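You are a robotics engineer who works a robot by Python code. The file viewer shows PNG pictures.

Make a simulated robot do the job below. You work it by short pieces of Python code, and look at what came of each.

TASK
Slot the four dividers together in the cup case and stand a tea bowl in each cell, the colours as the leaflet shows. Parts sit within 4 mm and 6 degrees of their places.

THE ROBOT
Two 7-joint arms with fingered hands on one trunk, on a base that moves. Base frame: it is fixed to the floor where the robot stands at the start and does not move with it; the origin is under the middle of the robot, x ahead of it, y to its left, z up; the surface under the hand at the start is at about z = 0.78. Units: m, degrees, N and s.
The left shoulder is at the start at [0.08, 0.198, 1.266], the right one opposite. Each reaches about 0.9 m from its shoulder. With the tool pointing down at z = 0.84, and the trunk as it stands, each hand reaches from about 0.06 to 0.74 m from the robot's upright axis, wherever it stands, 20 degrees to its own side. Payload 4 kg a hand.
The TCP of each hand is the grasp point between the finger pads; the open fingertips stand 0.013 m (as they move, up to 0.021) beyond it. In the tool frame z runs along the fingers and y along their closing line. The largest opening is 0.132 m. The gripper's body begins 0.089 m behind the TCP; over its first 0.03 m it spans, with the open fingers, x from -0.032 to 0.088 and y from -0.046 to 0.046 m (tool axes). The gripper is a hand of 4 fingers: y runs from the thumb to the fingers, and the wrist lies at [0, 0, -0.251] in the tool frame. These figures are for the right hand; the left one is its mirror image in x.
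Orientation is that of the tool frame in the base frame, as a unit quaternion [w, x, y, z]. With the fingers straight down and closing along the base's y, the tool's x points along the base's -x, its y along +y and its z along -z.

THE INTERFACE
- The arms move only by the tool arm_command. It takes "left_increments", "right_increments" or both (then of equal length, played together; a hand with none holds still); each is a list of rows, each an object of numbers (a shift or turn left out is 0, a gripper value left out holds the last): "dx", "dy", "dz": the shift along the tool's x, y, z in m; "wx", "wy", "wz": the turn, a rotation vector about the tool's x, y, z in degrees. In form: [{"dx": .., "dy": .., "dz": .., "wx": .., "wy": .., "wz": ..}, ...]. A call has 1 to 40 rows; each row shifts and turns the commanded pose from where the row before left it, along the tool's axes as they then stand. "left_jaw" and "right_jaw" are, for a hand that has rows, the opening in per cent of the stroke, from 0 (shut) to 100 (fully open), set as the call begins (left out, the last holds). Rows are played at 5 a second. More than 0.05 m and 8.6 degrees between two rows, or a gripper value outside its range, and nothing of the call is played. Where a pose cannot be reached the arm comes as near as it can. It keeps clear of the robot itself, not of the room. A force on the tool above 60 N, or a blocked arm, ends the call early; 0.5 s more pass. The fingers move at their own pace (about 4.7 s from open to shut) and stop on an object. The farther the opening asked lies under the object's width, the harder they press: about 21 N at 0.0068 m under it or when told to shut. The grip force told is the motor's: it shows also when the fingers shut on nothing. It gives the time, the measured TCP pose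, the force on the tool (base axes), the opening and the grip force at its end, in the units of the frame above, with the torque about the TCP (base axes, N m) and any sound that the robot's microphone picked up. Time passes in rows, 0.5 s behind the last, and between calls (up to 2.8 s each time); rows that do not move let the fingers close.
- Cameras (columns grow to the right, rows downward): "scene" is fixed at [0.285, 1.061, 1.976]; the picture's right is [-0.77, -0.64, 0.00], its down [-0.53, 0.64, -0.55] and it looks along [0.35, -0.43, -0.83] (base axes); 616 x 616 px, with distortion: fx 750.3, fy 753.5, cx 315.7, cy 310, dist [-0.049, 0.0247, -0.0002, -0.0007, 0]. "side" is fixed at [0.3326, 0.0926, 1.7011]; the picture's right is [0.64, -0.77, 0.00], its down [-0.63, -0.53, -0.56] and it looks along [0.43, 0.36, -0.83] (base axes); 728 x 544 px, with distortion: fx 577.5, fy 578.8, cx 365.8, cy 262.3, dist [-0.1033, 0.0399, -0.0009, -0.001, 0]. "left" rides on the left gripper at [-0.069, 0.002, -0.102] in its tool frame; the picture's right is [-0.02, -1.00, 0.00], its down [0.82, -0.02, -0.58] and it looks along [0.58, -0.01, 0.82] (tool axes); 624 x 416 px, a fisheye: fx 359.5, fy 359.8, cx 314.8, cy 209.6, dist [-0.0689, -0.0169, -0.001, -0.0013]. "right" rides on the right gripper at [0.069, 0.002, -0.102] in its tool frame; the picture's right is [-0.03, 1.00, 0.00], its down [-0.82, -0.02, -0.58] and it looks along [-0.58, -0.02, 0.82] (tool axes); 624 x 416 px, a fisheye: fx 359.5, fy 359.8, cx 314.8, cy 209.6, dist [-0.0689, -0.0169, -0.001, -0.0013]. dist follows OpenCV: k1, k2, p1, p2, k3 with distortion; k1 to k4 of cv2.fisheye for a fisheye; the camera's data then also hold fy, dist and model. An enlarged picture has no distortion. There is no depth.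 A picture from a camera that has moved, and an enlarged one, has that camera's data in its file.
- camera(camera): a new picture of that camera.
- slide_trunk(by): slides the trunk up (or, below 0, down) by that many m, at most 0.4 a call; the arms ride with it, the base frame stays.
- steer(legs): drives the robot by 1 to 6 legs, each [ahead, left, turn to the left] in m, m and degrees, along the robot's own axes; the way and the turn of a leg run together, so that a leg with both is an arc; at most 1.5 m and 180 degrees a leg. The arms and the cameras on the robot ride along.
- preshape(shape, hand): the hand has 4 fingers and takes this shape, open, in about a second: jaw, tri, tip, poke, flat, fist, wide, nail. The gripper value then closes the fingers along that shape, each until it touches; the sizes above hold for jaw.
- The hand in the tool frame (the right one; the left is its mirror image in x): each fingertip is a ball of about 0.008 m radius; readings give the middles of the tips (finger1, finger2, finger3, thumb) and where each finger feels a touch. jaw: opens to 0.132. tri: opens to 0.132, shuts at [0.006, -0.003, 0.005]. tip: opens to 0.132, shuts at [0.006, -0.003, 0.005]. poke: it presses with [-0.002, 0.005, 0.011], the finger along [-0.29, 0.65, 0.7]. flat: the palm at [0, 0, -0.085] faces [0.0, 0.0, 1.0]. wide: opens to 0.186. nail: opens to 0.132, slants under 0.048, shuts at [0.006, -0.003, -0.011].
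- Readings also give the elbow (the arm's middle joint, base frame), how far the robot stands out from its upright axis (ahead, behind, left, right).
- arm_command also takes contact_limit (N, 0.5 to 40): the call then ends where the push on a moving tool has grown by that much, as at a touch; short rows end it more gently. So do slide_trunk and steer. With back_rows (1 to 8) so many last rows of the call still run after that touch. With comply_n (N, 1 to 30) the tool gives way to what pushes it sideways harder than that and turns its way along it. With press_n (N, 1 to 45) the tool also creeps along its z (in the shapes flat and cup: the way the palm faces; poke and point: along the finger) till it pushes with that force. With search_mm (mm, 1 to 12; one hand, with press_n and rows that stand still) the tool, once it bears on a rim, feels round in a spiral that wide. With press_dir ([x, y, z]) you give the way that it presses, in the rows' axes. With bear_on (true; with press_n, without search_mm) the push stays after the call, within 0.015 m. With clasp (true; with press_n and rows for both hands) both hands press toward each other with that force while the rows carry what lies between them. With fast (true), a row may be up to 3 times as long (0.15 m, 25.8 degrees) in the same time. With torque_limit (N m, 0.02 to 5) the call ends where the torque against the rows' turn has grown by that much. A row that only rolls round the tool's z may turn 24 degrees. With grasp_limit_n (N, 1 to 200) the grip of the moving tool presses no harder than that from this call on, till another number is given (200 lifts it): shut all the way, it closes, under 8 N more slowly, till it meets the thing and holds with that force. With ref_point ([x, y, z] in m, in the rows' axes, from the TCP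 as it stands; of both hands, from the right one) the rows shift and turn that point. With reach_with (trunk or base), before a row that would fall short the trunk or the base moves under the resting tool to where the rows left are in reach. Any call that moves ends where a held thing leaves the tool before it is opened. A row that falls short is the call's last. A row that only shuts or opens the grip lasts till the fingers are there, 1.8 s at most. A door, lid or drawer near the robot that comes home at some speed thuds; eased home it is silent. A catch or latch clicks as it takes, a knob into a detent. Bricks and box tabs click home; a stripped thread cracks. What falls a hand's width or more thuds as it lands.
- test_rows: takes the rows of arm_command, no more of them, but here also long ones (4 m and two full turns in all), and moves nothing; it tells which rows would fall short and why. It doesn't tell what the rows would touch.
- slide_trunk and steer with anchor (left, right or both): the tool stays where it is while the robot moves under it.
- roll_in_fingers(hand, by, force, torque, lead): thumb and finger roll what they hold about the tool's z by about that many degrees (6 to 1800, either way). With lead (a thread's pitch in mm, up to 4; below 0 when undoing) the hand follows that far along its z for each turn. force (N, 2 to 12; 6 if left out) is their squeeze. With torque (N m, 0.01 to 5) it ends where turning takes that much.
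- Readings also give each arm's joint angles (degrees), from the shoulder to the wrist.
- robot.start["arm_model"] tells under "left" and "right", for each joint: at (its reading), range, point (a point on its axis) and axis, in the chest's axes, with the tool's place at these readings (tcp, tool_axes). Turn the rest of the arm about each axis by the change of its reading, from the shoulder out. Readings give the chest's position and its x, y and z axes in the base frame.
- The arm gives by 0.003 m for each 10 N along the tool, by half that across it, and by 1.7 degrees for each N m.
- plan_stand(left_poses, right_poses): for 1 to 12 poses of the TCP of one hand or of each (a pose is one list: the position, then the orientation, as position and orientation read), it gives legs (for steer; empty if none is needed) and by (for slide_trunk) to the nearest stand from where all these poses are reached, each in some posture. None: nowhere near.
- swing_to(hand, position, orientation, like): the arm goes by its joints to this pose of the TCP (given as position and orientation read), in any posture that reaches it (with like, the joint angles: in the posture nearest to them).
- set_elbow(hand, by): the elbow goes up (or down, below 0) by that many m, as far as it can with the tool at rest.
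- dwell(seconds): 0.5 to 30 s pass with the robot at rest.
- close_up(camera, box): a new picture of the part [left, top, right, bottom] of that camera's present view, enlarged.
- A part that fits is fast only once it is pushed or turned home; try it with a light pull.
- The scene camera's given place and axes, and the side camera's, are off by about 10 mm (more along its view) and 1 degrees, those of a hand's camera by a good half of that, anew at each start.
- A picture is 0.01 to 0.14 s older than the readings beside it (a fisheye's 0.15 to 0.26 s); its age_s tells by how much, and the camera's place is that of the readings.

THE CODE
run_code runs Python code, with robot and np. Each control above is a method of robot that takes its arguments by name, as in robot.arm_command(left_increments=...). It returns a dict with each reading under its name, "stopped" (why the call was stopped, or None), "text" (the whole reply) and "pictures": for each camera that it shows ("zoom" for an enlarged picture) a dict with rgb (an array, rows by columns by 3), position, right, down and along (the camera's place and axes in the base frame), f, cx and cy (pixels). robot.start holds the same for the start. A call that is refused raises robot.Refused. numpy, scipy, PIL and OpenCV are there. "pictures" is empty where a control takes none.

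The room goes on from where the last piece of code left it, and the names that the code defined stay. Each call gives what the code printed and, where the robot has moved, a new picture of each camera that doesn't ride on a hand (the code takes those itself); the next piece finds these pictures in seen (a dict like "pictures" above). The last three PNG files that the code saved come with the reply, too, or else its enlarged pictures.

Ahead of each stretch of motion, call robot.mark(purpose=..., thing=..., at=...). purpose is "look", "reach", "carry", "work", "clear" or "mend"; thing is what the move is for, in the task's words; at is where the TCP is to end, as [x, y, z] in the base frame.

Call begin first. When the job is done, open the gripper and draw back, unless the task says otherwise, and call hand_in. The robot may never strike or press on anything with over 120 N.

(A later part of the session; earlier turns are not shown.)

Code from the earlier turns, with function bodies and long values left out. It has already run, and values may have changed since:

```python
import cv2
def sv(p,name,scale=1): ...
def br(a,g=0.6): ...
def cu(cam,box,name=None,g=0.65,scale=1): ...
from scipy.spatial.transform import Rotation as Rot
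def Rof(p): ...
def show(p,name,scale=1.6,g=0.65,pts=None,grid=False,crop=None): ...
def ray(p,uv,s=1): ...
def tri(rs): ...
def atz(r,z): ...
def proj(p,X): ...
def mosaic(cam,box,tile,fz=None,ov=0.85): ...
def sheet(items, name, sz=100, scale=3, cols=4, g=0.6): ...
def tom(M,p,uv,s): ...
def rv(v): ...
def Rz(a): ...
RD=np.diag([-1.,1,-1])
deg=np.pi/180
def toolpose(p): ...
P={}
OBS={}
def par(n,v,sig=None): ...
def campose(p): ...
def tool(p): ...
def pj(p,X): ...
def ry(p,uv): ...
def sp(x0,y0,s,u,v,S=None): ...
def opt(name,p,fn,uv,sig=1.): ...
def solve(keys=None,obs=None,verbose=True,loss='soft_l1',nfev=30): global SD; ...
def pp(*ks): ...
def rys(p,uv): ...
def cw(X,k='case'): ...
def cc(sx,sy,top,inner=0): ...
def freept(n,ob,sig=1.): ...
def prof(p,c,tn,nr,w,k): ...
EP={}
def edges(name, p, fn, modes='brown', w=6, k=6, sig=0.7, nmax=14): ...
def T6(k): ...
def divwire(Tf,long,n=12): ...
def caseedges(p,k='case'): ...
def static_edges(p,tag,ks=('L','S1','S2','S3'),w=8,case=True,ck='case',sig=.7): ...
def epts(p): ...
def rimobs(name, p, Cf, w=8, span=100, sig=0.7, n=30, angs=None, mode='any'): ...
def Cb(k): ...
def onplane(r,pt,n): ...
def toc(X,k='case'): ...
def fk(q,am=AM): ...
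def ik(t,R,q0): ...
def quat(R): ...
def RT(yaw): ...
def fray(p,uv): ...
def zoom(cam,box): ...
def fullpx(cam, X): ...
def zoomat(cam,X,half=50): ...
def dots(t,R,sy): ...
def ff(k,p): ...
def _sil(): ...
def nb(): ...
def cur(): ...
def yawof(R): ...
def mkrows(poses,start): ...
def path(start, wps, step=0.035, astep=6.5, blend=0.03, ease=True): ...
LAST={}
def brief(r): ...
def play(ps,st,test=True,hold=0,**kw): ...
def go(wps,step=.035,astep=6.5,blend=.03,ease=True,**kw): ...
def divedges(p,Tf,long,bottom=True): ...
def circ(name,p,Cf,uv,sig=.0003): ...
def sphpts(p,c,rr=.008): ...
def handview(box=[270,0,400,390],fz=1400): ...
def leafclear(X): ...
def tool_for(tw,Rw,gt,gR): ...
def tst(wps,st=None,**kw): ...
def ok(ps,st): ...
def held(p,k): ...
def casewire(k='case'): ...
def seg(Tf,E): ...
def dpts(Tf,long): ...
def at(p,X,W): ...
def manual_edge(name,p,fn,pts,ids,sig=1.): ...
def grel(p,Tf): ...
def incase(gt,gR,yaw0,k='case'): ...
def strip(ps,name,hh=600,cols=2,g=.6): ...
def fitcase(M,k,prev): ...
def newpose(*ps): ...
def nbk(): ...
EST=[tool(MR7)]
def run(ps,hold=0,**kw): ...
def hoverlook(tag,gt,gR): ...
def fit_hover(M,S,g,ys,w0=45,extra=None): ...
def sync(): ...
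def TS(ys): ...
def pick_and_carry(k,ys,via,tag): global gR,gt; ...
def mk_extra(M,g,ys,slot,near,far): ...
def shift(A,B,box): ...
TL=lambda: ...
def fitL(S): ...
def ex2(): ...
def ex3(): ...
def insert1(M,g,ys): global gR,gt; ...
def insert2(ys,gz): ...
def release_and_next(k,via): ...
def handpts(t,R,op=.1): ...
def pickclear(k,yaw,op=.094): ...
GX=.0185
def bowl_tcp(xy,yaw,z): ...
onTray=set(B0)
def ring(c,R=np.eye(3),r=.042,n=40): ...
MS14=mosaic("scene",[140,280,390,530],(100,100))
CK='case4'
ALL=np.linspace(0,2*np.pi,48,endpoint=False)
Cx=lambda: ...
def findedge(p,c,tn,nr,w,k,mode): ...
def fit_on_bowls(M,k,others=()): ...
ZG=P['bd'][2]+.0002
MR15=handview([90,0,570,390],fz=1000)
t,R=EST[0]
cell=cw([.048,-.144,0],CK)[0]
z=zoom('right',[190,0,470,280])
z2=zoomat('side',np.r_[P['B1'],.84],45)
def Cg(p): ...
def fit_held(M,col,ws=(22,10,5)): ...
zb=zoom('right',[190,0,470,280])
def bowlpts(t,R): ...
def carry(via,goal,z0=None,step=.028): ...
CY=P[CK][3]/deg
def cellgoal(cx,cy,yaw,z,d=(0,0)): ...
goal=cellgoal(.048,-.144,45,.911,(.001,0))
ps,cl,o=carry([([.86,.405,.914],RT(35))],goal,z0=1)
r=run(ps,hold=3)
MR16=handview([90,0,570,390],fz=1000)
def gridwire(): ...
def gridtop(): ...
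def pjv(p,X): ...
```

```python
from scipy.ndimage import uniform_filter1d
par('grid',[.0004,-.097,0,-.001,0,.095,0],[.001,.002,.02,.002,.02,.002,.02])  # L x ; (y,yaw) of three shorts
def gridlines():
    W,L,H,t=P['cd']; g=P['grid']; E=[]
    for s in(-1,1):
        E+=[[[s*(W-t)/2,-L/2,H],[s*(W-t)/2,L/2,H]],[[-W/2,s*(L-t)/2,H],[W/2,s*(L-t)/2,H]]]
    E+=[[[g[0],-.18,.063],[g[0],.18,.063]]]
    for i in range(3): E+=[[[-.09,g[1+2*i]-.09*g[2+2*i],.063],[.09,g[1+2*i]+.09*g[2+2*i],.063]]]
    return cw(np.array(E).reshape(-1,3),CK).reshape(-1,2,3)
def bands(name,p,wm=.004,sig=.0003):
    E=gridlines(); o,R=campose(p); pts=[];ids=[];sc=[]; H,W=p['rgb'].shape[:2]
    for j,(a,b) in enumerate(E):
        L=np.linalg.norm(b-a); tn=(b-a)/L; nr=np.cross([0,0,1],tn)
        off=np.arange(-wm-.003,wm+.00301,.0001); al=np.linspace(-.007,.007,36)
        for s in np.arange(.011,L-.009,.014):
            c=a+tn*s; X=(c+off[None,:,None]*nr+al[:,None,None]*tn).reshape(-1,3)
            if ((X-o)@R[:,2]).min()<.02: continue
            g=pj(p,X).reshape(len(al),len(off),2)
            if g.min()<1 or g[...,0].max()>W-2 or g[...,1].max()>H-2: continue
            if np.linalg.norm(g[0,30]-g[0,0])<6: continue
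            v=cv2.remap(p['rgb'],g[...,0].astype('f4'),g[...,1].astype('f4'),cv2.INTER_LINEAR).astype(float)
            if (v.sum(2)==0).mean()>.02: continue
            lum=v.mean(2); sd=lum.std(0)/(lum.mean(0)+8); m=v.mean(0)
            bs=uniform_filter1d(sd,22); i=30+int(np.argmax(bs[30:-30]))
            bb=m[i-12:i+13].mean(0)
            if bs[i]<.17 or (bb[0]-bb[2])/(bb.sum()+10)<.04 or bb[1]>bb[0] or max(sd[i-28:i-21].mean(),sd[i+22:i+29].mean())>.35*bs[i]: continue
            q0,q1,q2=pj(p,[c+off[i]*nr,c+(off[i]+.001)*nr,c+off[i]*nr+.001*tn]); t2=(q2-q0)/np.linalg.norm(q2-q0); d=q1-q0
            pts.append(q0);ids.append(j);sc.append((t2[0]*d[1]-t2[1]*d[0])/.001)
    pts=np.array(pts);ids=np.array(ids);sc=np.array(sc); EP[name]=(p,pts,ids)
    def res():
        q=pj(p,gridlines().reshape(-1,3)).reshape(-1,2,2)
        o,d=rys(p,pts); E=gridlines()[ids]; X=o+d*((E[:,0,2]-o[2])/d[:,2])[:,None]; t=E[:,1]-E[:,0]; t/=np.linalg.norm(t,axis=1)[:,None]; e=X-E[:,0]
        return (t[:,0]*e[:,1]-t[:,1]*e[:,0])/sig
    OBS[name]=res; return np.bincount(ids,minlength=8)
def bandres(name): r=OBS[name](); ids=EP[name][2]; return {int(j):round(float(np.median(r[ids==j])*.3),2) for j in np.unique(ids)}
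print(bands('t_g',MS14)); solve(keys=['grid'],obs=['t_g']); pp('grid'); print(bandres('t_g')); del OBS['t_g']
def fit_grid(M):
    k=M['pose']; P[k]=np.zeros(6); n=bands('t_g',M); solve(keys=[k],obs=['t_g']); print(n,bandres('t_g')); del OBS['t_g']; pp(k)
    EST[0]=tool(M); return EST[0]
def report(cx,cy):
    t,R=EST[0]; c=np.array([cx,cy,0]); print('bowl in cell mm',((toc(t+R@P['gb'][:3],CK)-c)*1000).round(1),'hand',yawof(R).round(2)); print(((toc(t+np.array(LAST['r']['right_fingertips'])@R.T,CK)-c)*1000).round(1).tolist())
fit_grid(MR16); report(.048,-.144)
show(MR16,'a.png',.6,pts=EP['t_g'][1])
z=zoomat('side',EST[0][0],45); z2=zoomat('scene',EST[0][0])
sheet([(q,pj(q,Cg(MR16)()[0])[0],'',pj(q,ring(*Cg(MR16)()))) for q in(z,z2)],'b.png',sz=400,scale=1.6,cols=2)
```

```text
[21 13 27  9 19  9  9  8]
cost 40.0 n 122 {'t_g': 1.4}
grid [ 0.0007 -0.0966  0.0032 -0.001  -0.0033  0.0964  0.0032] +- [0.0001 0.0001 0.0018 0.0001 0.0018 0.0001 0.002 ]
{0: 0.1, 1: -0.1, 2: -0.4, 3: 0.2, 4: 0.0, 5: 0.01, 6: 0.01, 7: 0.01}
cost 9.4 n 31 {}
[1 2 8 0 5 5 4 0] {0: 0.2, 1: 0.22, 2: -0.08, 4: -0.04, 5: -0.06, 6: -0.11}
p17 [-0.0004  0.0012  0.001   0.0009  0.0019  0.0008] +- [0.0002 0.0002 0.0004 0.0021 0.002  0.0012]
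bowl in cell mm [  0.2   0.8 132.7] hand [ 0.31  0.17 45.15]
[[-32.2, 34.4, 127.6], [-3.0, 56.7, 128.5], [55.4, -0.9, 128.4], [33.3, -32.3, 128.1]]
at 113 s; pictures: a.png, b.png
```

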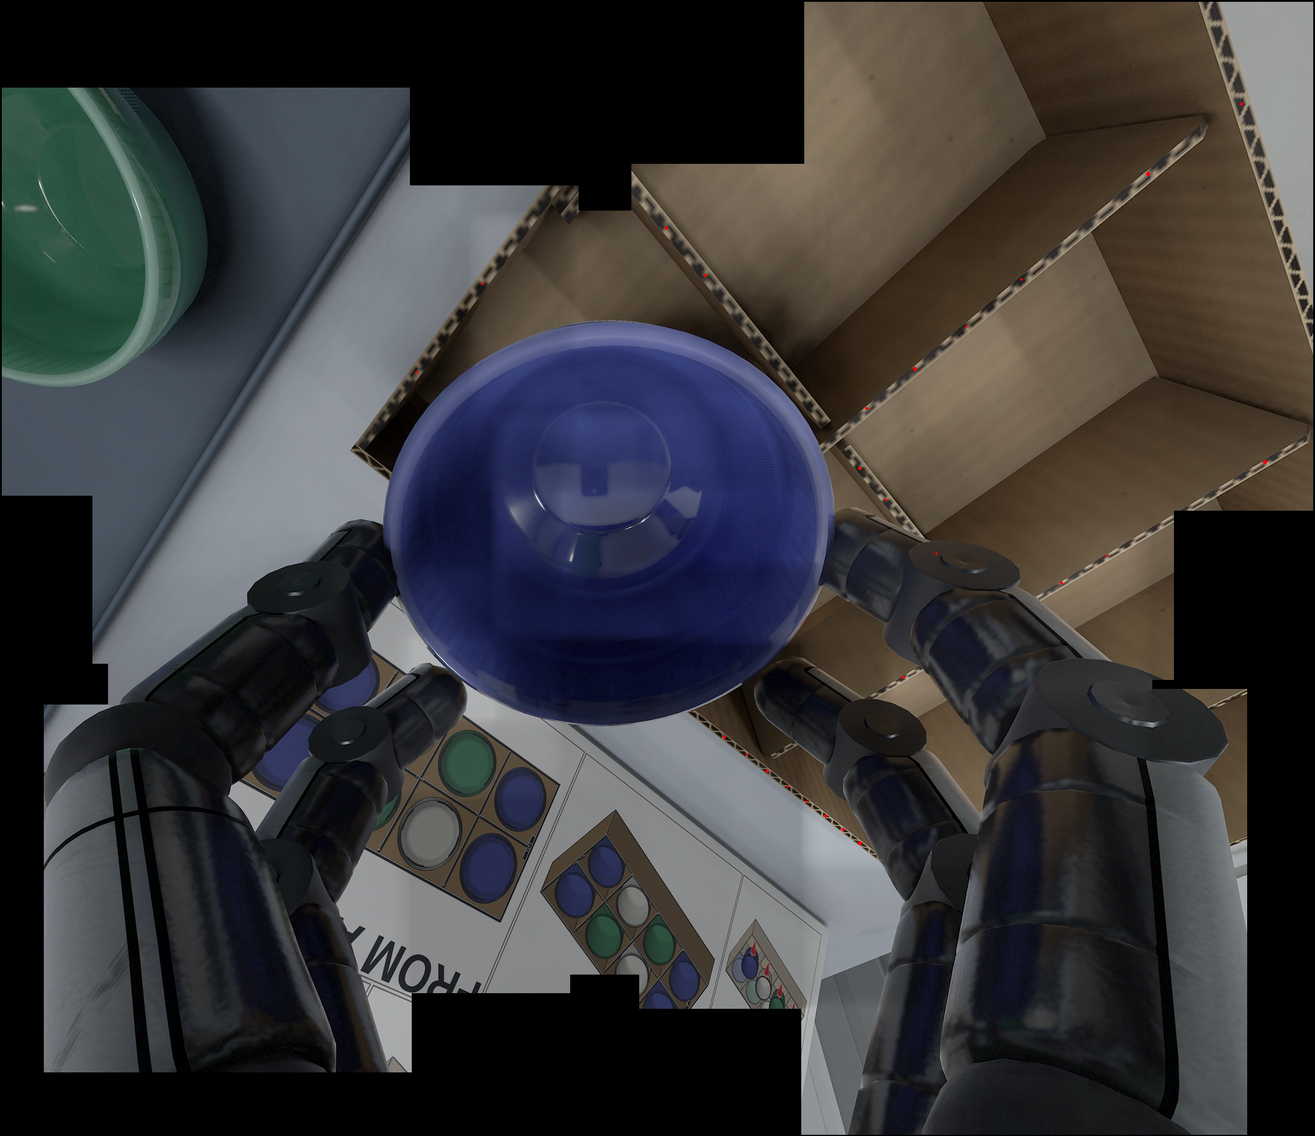

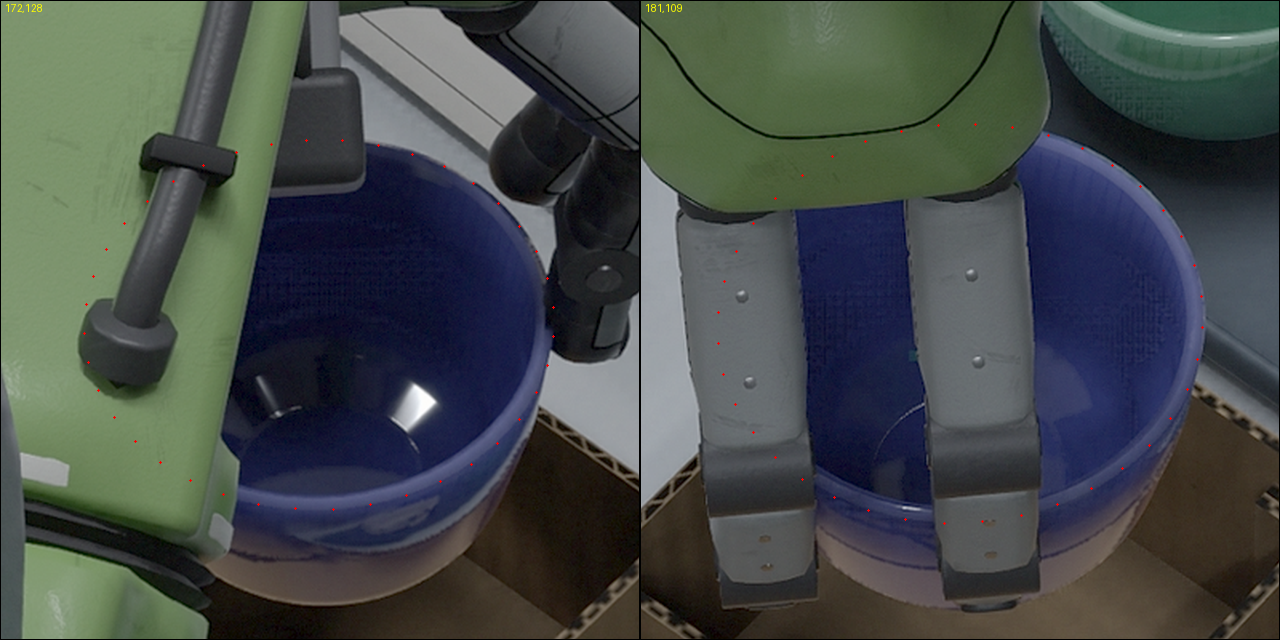

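```python
def seatpose(cx,cy,yaw,d,dz=0):
    R=RT(yaw+P[CK][3]/deg); return cw([cx+d[0],cy+d[1],.0596+dz],CK)[0]-R@P['gb'][:3],R
g=seatpose(.048,-.144,45,(.002,.0005),.024)
r=run(path(EST[0],[g],step=.012),hold=3)
MR17=handview([90,0,570,390],fz=1000); fit_grid(MR17); report(.048,-.144)
g=seatpose(.048,-.144,45,(.002,.0005),0)
g1=(g[0]+[0,0,.02],g[1]); g2=(g[0]+[0,0,.003],g[1]); g3=(g[0]-[0,0,.0008],g[1])
r=run([g1]+path(g1,[g2],step=.0035,ease=False)+path(g2,[g3],step=.0015,ease=False),hold=3,contact_limit=2.5)
MR18=handview([90,0,570,390],fz=1000); fit_held(MR18,'B',(8,4)); fit_grid(MR18); report(.048,-.144)
show(MR18,'a.png',.6,pts=EP['t_g'][1])
strip([zoomat('side',EST[0][0],45),zoomat('scene',EST[0][0])],'b.png')
```

```text
stopped None | t 115.3 pos [0.7908, 0.5332, 0.8634] F [0.8, -0.4, -1.9] T [0.04, -0.01, 0.02] w 0.0738 gf 0.1 q [6.9, -31.6, 77.9, 66.6, 120.4, 147.0, 14.2]
   right_mean force: [0.04, 0.11, -1.28]
   right_fingertips: [[0.0179, 0.0466, 0.0062], [-0.0185, 0.0415, 0.0052], [-0.0185, -0.0406, 0.0049], [0.0194, -0.0469, 0.0052]]
   right_touch: [[0.0191, 0.0415, 0.0046], -, -, [0.0177, -0.0416, 0.0007]]
   right joints allow a turn about the tool's z of: [170.0, -190.0]
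   at [0.7917 0.5323 0.8628] [-0.3596 -0.3717 44.5343] err mm [ 0.99 -2.9  -0.94] deg [ 0.01 -0.52 -0.23]
cost 1.8 n 21 {}
[ 0  0 10  0  2  3  0  0] {2: -0.01, 4: 0.04, 5: -0.04}
p18 [-0.0005  0.0019 -0.0003 -0.0008  0.0011  0.0007] +- [0.0002 0.0004 0.0004 0.0026 0.003  0.0021]
bowl in cell mm [ 2.4 -0.5 82.3] hand [-0.35 -0.29 44.57]
[[-29.5, 33.5, 76.7], [-0.1, 55.5, 77.9], [57.7, -2.7, 78.7], [35.3, -33.9, 78.3]]
stopped None | t 117.9 pos [0.7903, 0.535, 0.8401] F [0.4, -0.5, 0.9] T [-0.01, 0.0, 0.0] w 0.0738 gf 0.2 q [6.8, -29.4, 72.3, 67.7, 123.6, 143.4, 17.3]
   right_mean force: [0.03, -0.33, -0.49]
   right_fingertips: [[0.0179, 0.0466, 0.0062], [-0.0185, 0.0415, 0.0052], [-0.0185, -0.0406, 0.0049], [0.0194, -0.0469, 0.0052]]
   right_touch: [[0.0193, 0.0413, 0.004], -, -, [0.0176, -0.0422, 0.0004]]
   right joints allow a turn about the tool's z of: [170.0, -200.0]
   at [0.7908 0.5351 0.8382] [ 0.175   0.1455 44.5617] err mm [ 0.05 -0.05 -0.68] deg [ 0.02  0.23 -0.2 ]
held bowl mm [19.   -0.03  1.26] tilt deg [-0.2 -0.1] 38 rms 0.75
cost 14.8 n 27 {'t_g': 1.8}
[ 0  1 11  0  4  4  1  0] {1: 0.35, 2: -0.04, 4: 0.01, 5: -0.02, 6: -0.13}
p19 [ 0.0004  0.0007  0.0006  0.0008 -0.0024  0.0021] +- [0.0001 0.0003 0.0002 0.0016 0.0028 0.0015]
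bowl in cell mm [ 2.5  1.3 58.4] hand [ 0.11  0.02 44.68]
[[-29.7, 35.1, 53.5], [-0.3, 57.2, 54.5], [57.7, -0.9, 54.6], [35.3, -32.2, 54.3]]
at 118 s; pictures: scene, side, a.png, b.png
```

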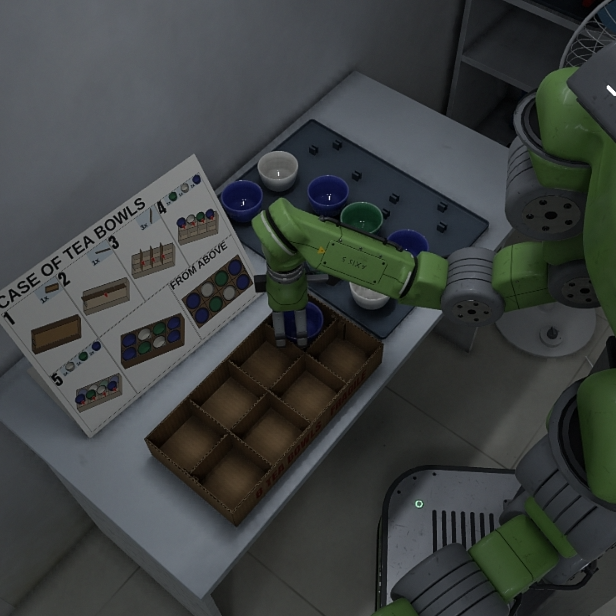

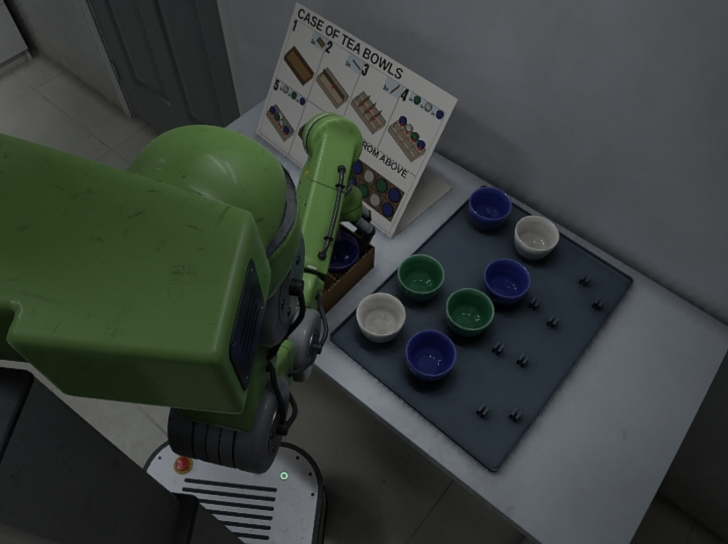

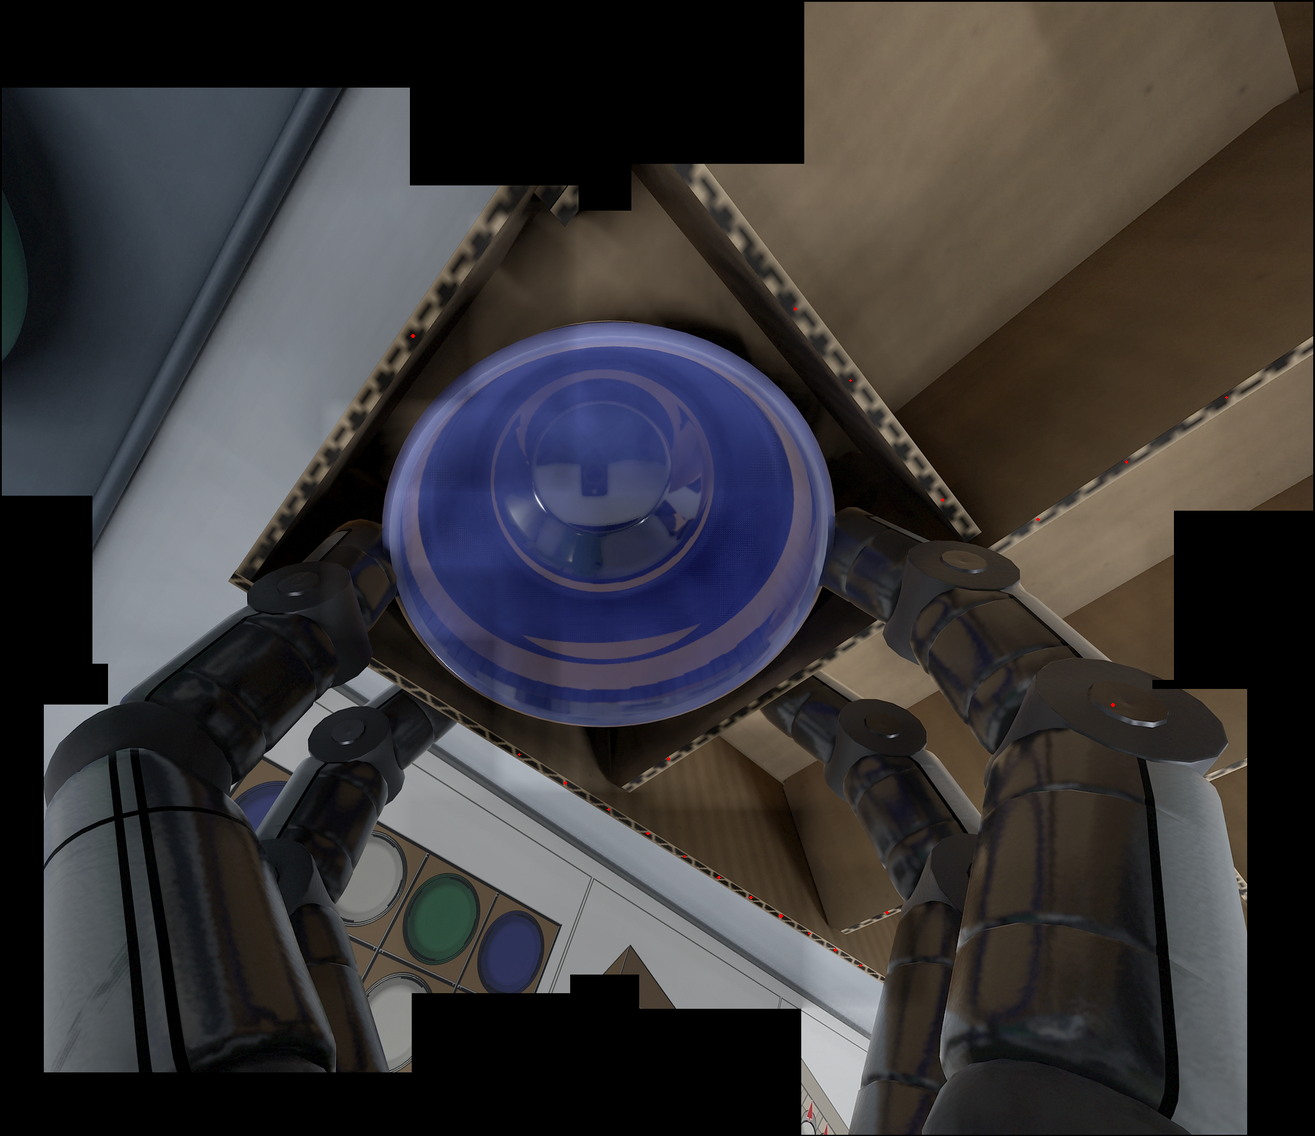

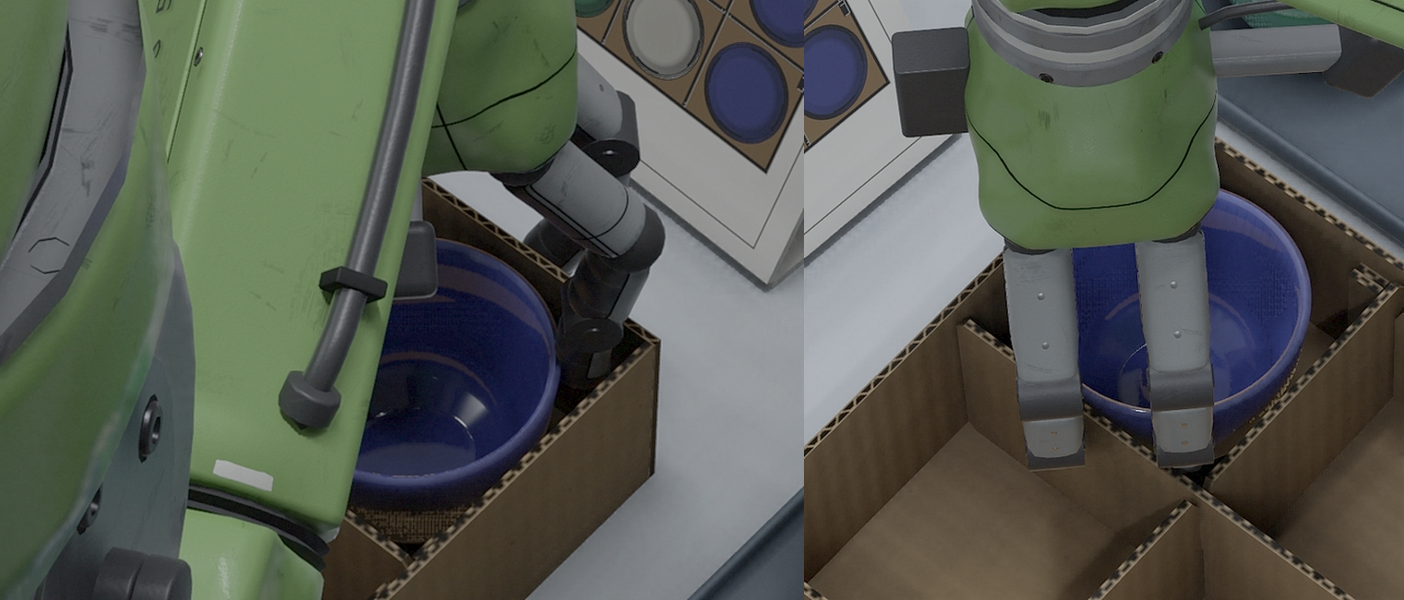

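```python
t,R=EST[0]
r=run([(t+[-.0004,-.0003,.0008],R),(t+[-.0014,-.0011,.0008],R),(t+[-.0014,-.0011,.0004],R),(t+[-.0014,-.0011,-.0005],R)],hold=3)
r=run([],hold=2,right_jaw=64,test=False)
MR19=handview([90,0,570,390],fz=1000); fit_held(MR19,'B',(8,4)); fit_grid(MR19); report(.048,-.144)
show(MR19,'a.png',.6,pts=EP['t_g'][1])
```

```text
stopped None | t 119.4 pos [0.7885, 0.5334, 0.84] F [1.1, -0.2, 0.8] T [-0.01, 0.02, 0.02] w 0.0739 gf 0.7 q [6.9, -29.9, 72.4, 68.1, 123.5, 143.4, 17.2]
   right_mean force: [0.9, 0.15, 0.76]
   right_fingertips: [[0.0179, 0.0466, 0.0062], [-0.0185, 0.0415, 0.0052], [-0.0185, -0.0406, 0.0049], [0.0194, -0.0469, 0.0052]]
   right_touch: [[0.0197, 0.0404, 0.0044], -, -, [0.0179, -0.0424, 0.0007]]
   right joints allow a turn about the tool's z of: [170.0, -200.0]
   at [0.789  0.533  0.8387] [ 0.1381  0.114  44.6674] err mm [-0.76 -1.76  0.33] deg [-0.05  0.09 -0.01]
stopped None | t 120.8 pos [0.7888, 0.5345, 0.8383] F [-0.3, 0.3, -0.3] T [0.03, 0.0, 0.0] w 0.0824 gf 0.1 q [6.9, -29.8, 72.0, 68.2, 123.8, 143.2, 17.4]
   right_mean force: [0.27, -0.2, 0.34]
   right_fingertips: [[0.0178, 0.0507, 0.0055], [-0.0183, 0.0471, 0.0048], [-0.0182, -0.0467, 0.0047], [0.019, -0.0513, 0.0049]]
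   right joints allow a turn about the tool's z of: [170.0, -200.0]
held bowl mm [18.69 -0.28 -0.04] tilt deg [-0.1 -0.6] 37 rms 0.78
cost 24.5 n 25 {'t_g': 3.1}
[ 0  1 11  0  3  3  1  0] {1: 0.01, 2: -0.05, 4: 0.1, 5: -0.01, 6: -0.16}
p20 [ 0.0017  0.0009  0.0002 -0.0013  0.0084  0.0018] +- [0.0001 0.0003 0.0002 0.0017 0.0038 0.0015]
bowl in cell mm [ 2.2  0.3 57.7] hand [ 0.45  0.54 44.64]
[[-33.2, 37.0, 52.5], [-5.1, 59.9, 52.9], [61.1, -6.6, 52.2], [37.9, -36.1, 52.3]]
at 121 s; pictures: scene, side, a.png
```

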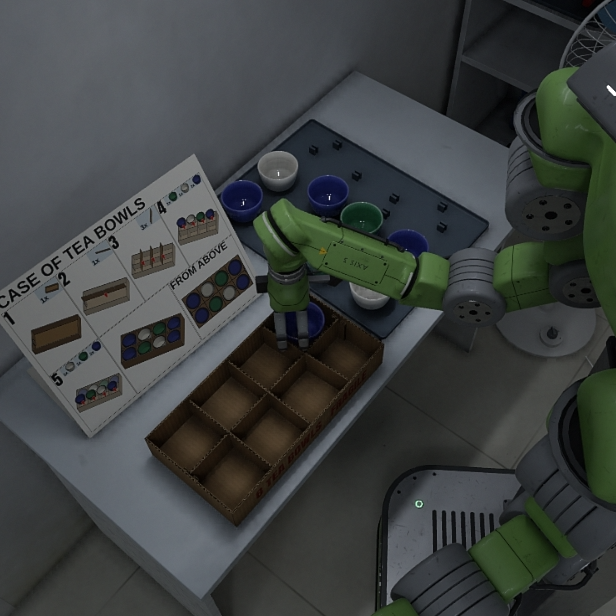

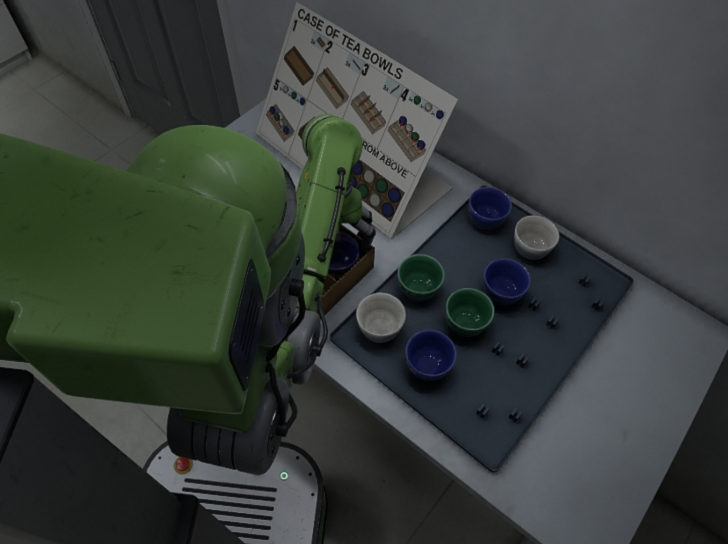

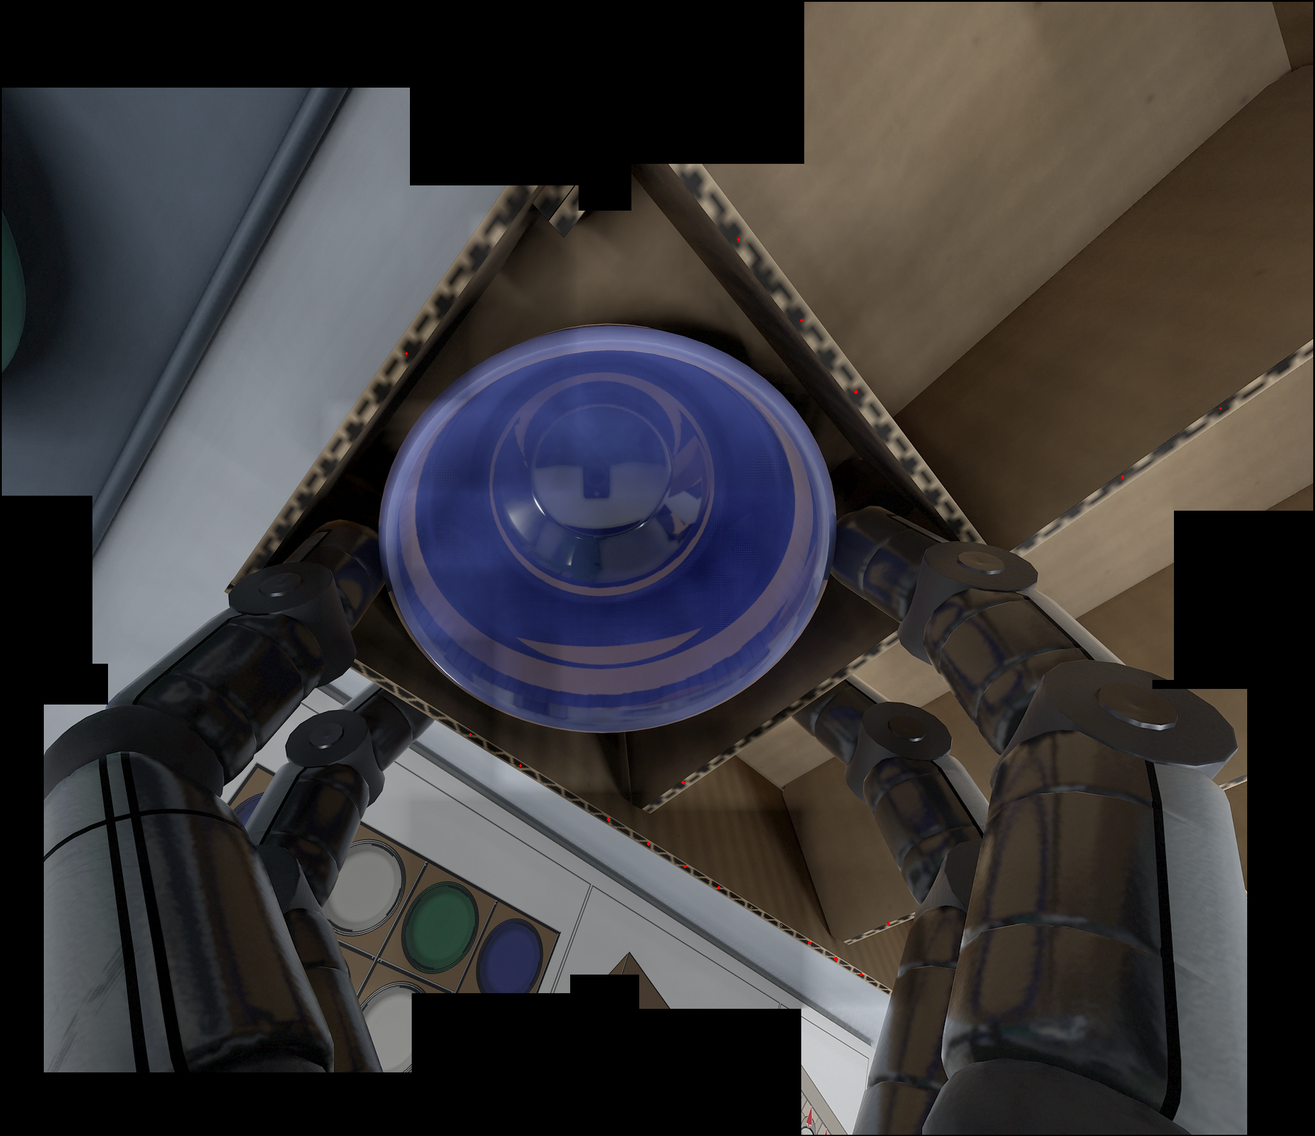

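```python
NAME={'B':'blue tea bowl','G':'green tea bowl','W':'white tea bowl'}
onTray.discard('B1')
def rise(k):
    t,R=st=sync(); robot.mark(purpose="clear",thing=NAME[k[0]],at=[float(t[0]),float(t[1]),.872])
    return run([(t+[0,0,.005],R),(t+[0,0,.013],R),(t+[0,0,.023],R),(np.r_[t[:2],.872],R)])
def to_bowl(k,yaw,via,others=(),off=(0,0)):
    goal=bowl_tcp(P[k]+np.array(off),yaw,.868)
    robot.mark(purpose="reach",thing=NAME[k[0]],at=[float(goal[0][0]),float(goal[0][1]),.839])
    st=sync(); ps=path(st,via+[goal],step=.035,astep=7.5,blend=.025)
    cl=min(leafclear(handpts(a,b,.094)) for a,b in ps); print(len(ps),'leaf',cl,'wall',1.15-max(handpts(a,b,.094)[:,0].max() for a,b in ps),'pick',pickclear(k,yaw)); assert cl>.014
    r=run(ps,hold=3,right_jaw=71)
    M=handview([150,0,510,390],fz=1000); Rs=sync()[1]; fit_on_bowls(M,k,others); EST[0]=(EST[0][0],Rs)
    show(M,'a.png',.6,pts=EP['t_b'][1]); return M
rise('B1')
MR20=to_bowl('G1',45,[([.83,.45,.878],RT(45))])
ncase=[4]; PLACED={'B1':(.048,-.144)}
def checkcase(name='b.png'):
    global CK
    S=mosaic("scene",[140,280,390,530],(100,100)); ncase[0]+=1; fitcase(S,f'case{ncase[0]}',CK); CK=f'case{ncase[0]}'
    bands('t_g',S); solve(keys=['grid'],obs=['t_g'],verbose=False); print('grid',(P['grid']*1000).round(1)); del OBS['t_g']; pts=[]
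    for k,c in PLACED.items():
        par('bc',c,.01); Cf=lambda:(cw([*P['bc'],.0596],CK)[0],np.eye(3))
        for w in(14,6,4):
            n=rimobs('t_b',S,Cf,w=w,span=100,n=40,mode=k[0])
            if n<8: break
            solve(keys=['bc'],obs=['t_b'],verbose=False)
        if n>=8: print(k,'off mm',((P['bc']-c)*1000).round(1),'n',n,'med',np.median(abs(OBS['t_b']())).round(2)); pts.append(EP['t_b'][1])
        OBS.pop('t_b',None)
    show(S,name,.85,pts=np.concatenate(pts) if pts else None); return S
S=checkcase()
```

```text
stopped None | t 122.0 pos [0.7885, 0.5323, 0.874] F [-0.1, 0.3, 0.2] T [-0.01, -0.01, -0.06] w 0.0839 gf 0.0 q [7.0, -32.3, 80.8, 65.1, 118.2, 150.1, 11.8]
   right_fingertips: [[0.0183, 0.0493, 0.0044], [-0.0185, 0.0504, 0.0045], [-0.0178, -0.05, 0.0048], [0.019, -0.0513, 0.0049]]
   right joints allow a turn about the tool's z of: [170.0, -190.0]
   at [0.7887 0.5337 0.8736] [ 0.1329  0.0903 44.5792] err mm [-0.13 -0.54  1.59] deg [ 0.04 -0.    0.03]
6 leaf 0.054277886530765956 wall 0.23118616680597825 pick 0.02947904745211516
stopped None | t 123.9 pos [0.851, 0.3875, 0.869] F [0.5, -0.3, -0.3] T [-0.03, 0.02, -0.01] w 0.0895 gf 0.0 q [31.8, -28.1, 81.5, 57.8, 122.2, 145.1, -9.5]
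   right_mean force: [0.43, -0.18, -0.32]
   right_fingertips: [[0.0179, 0.0551, 0.0053], [-0.0174, 0.0547, 0.0054], [-0.018, -0.054, 0.005], [0.0188, -0.0536, 0.0041]]
   right joints allow a turn about the tool's z of: [190.0, -170.0]
   at [0.8509 0.3876 0.8687] [ 0.0504  0.1415 44.9415] err mm [1.39 0.67 0.73] deg [-0.06  0.14 -0.06]
cost 13.5 n 52 {}
[46]
p21 [ 0.0004  0.0001  0.0001  0.0012 -0.0024  0.    ] +- [0.0001 0.0001 0.0001 0.0028 0.0031 0.003 ]
tool [0.8513 0.3877 0.8688] [ 0.0014 -0.0027 44.9428] bowl in tool [20.3047  0.6469 29.0668]
case5 [ 0.7272  0.6649  0.7792 -0.0067] moved mm [-0.5684 -0.5229 -0.     -2.548 ] rms 0.8620163697115414 71
grid [  0.5 -95.8  53.2   0.9  -3.5  97.9   2.2]
B1 off mm [1.4 0.7] n 40 med 0.46
at 124 s; pictures: scene, side, a.png, b.png
```

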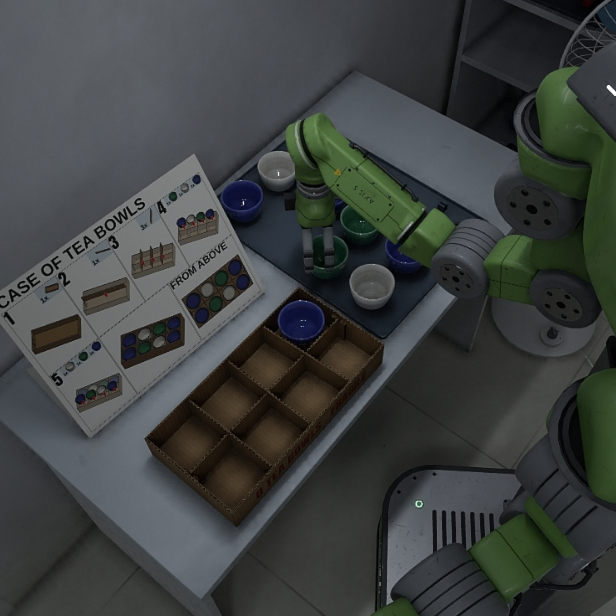

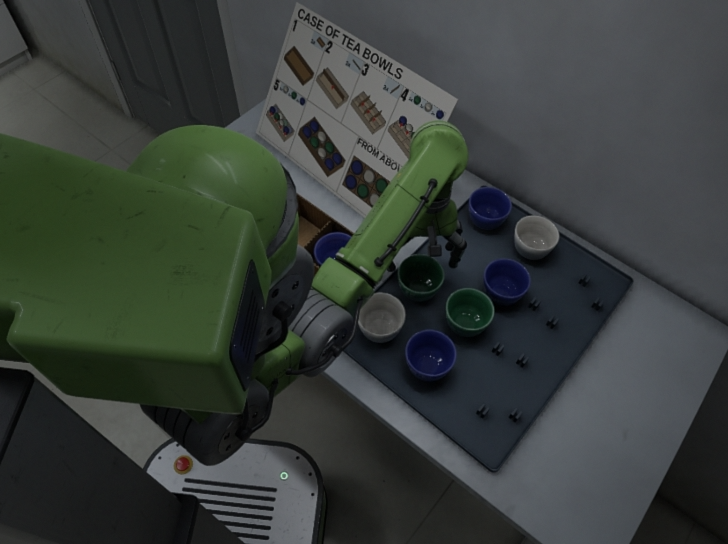

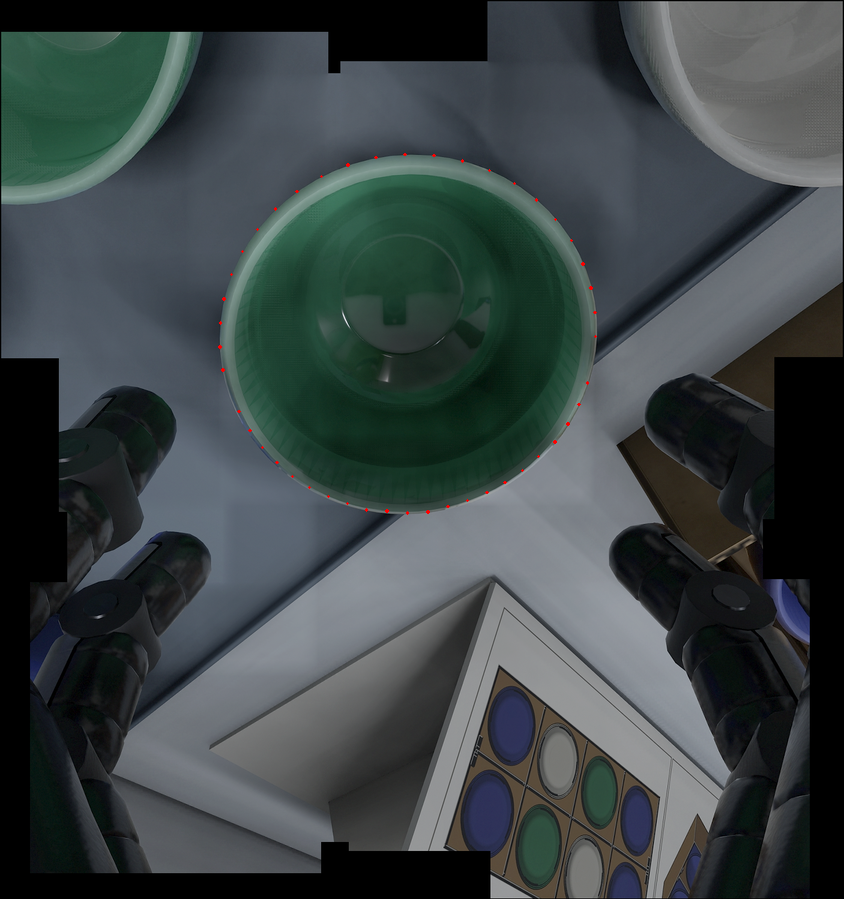

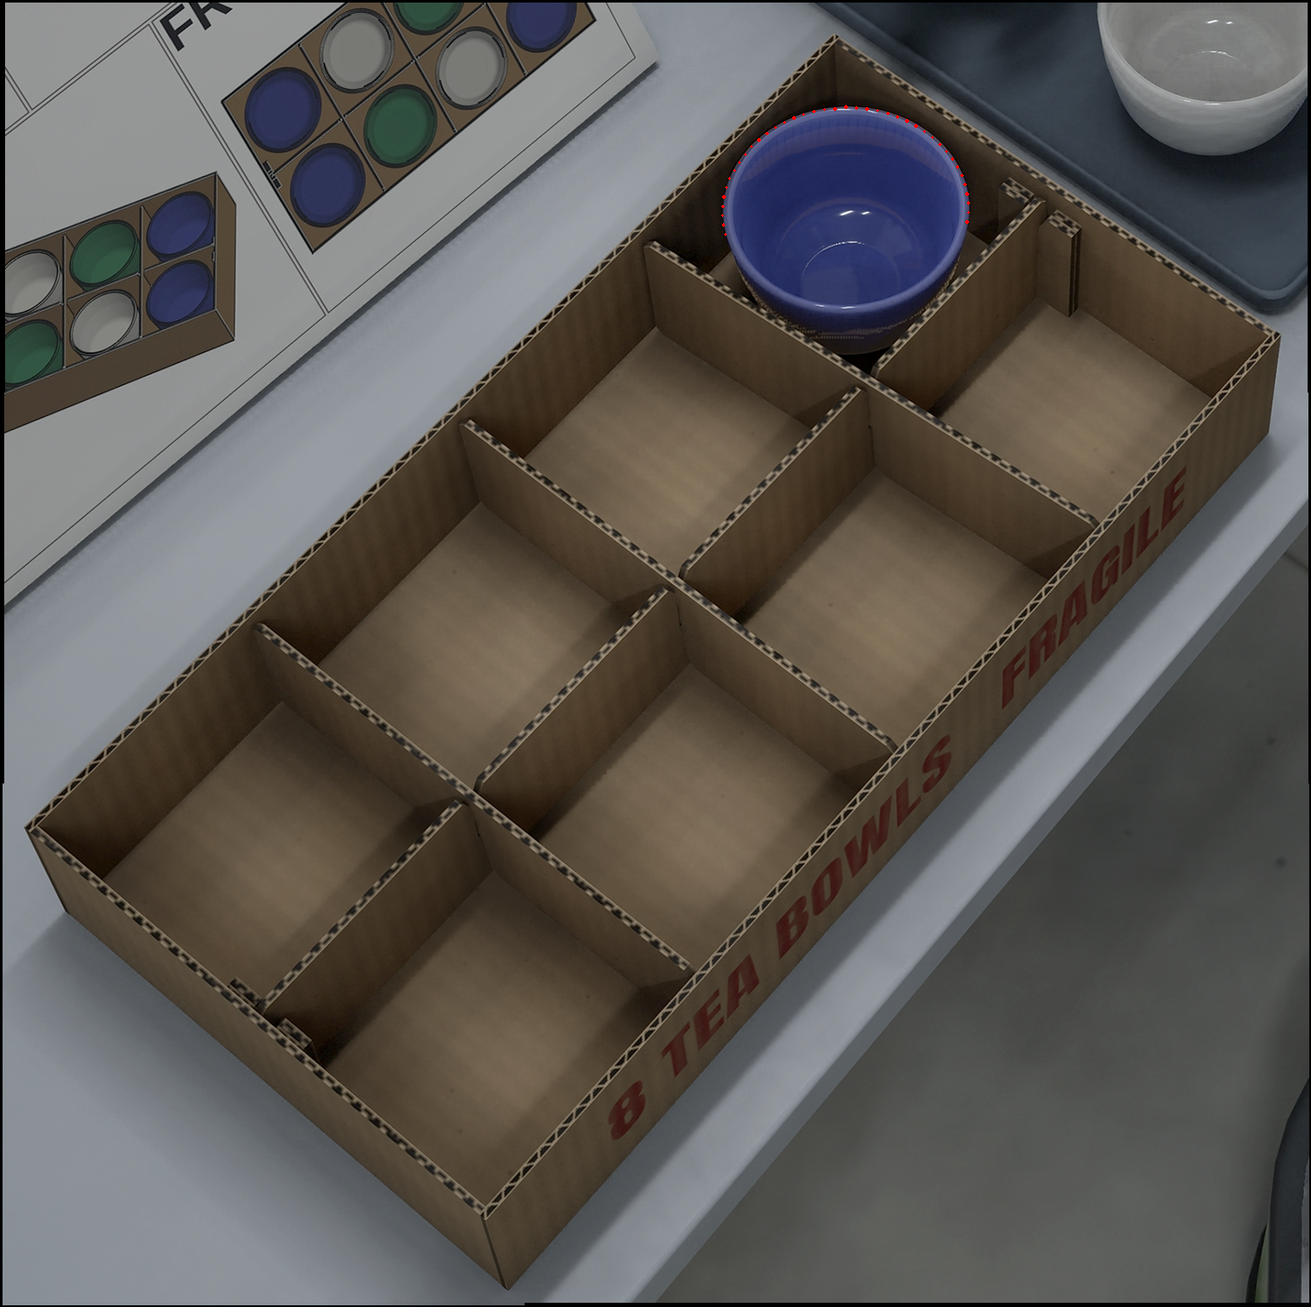

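```python
def grip(k,yaw):
    r=run(path(EST[0],[bowl_tcp(P[k],yaw,ZG)],step=.01),hold=1)
    r=run([],hold=3,right_jaw=59,test=False)
    z=zoom('right',[190,0,470,280]); P['gb']=np.array([GX,0,0.001,0,0]); fit_held(z,k[0],(12,6,4))
    tc=r.get('right_touch'); assert tc is not None
    onTray.discard(k); return r
def carry_in(k,c,yaw,via,d=(0,0),zc=.915):
    st=EST[0]; t,R=st
    hi=cellgoal(*c,yaw,.911,d); lo=cellgoal(*c,yaw,.864,d)
    ps=[(t+[0,0,.003],R),(t+[0,0,.011],R)]
    ps+=path(ps[-1],[(np.r_[t[:2],zc],R)]+via+[hi],step=.028,astep=7,blend=.016)
    ps+=[hi]+path(hi,[lo],step=.012)
    cl=min(leafclear(np.r_[handpts(a,b,.08),bowlpts(a,b)]) for a,b in ps); print(len(ps),'leaf',cl); assert cl>.014
    robot.mark(purpose="carry",thing=NAME[k[0]],at=[float(lo[0][0]),float(lo[0][1]),.839])
    r=run(ps,hold=3)
    return look_in(k,c)
def look_in(k,c):
    M=handview([90,0,570,390],fz=1000); fit_held(M,k[0],(10,5)); Rs=sync()[1]; fit_grid(M); EST[0]=(EST[0][0],Rot.from_matrix([Rs,EST[0][1]]).mean().as_matrix()); report(*c)
    show(M,'a.png',.6,pts=np.r_[EP['t_g'][1],pj(M,ring(*Cg(M)()))])
    z2=zoomat('scene',EST[0][0]); show(z2,'b.png',1.3,pts=pj(z2,ring(*Cg(M)())))
    return M
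r=grip('G1',45); print(r['right_touch'])
M=carry_in('G1',(.048,-.048),45,[([.83,.47,.914],RT(45))],d=(.001,.001))
```

```text
stopped None | t 125.5 pos [0.8488, 0.387, 0.8403] F [0.2, 0.2, -0.1] T [0.0, 0.02, -0.04] w 0.0895 gf 0.1 q [32.0, -27.2, 74.7, 61.4, 126.7, 139.5, -5.3]
   right_fingertips: [[0.0179, 0.0551, 0.0053], [-0.0174, 0.0547, 0.0054], [-0.018, -0.054, 0.005], [0.0188, -0.0536, 0.0041]]
   right joints allow a turn about the tool's z of: [190.0, -170.0]
   at [0.8498 0.386  0.8388] [ 0.0173 -0.322  44.9559] err mm [ 0.31 -0.98 -1.17] deg [ 0.24 -0.22 -0.04]
stopped None | t 127.4 pos [0.8488, 0.387, 0.8404] F [0.3, -0.4, 1.0] T [0.01, 0.02, 0.03] w 0.0759 gf 0.6 q [32.0, -27.2, 74.7, 61.4, 126.7, 139.5, -5.4]
   right_mean force: [-0.03, 0.12, -0.27]
   right_fingertips: [[0.0183, 0.0467, 0.0049], [-0.018, 0.0436, 0.0043], [-0.0183, -0.0426, 0.0038], [0.0179, -0.0482, 0.005]]
   right_touch: [[0.0195, 0.0388, 0.0047], -, -, [0.0166, -0.042, 0.0002]]
   right joints allow a turn about the tool's z of: [190.0, -170.0]
held bowl mm [19.06 -0.99  0.34] tilt deg [ 0.6 -0.1] 47 rms 0.72
[[0.0195, 0.0388, 0.0047], None, None, [0.0166, -0.042, 0.0002]]
22 leaf 0.06400297161582921
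stopped stopped in row 5 (right hand): the held thing left the tool; the commanded pose is now the measured one | t 128.7 pos [0.8484, 0.3869, 0.8934] F [0.0, 0.4, -0.3] T [-0.04, 0.01, -0.03] w 0.0778 gf 0.1 q [32.1, -29.7, 86.5, 56.8, 118.9, 149.4, -13.2]
   right_fingertips: [[0.0175, 0.0469, 0.0048], [-0.0182, 0.0463, 0.0051], [-0.0181, -0.0463, 0.0046], [0.0189, -0.047, 0.005]]
   right joints allow a turn about the tool's z of: [190.0, -160.0]
   stopped in row 5 (right hand): the held thing left the tool; the commanded pose is now the measured one
   at [0.8483 0.3864 0.8916] [ 0.0638 -0.277  45.0578] err mm [  59.32 -244.22   27.63] deg [ 0.24 -0.15  0.29]
held bowl mm [18.18 -0.71 11.15] tilt deg [ 0.8 -6.3] 3 rms 0.19
cost 3.2 n 8 {'t_g': 1.9}
[0 0 2 0 0 0 0 0] {2: 0.15}
p22 [ 0.0011 -0.      0.0001 -0.     -0.0003 -0.0001] +- [0.0006 0.001  0.001  0.003  0.003  0.0028]
bowl in cell mm [  63.8 -243.1  101.3] hand [ 0.03 -0.3  45.05]
[[30.4, -209.2, 107.7], [55.8, -184.2, 107.6], [121.7, -249.3, 108.0], [96.3, -276.1, 107.4]]
at 129 s; pictures: scene, side, a.png, b.png
```

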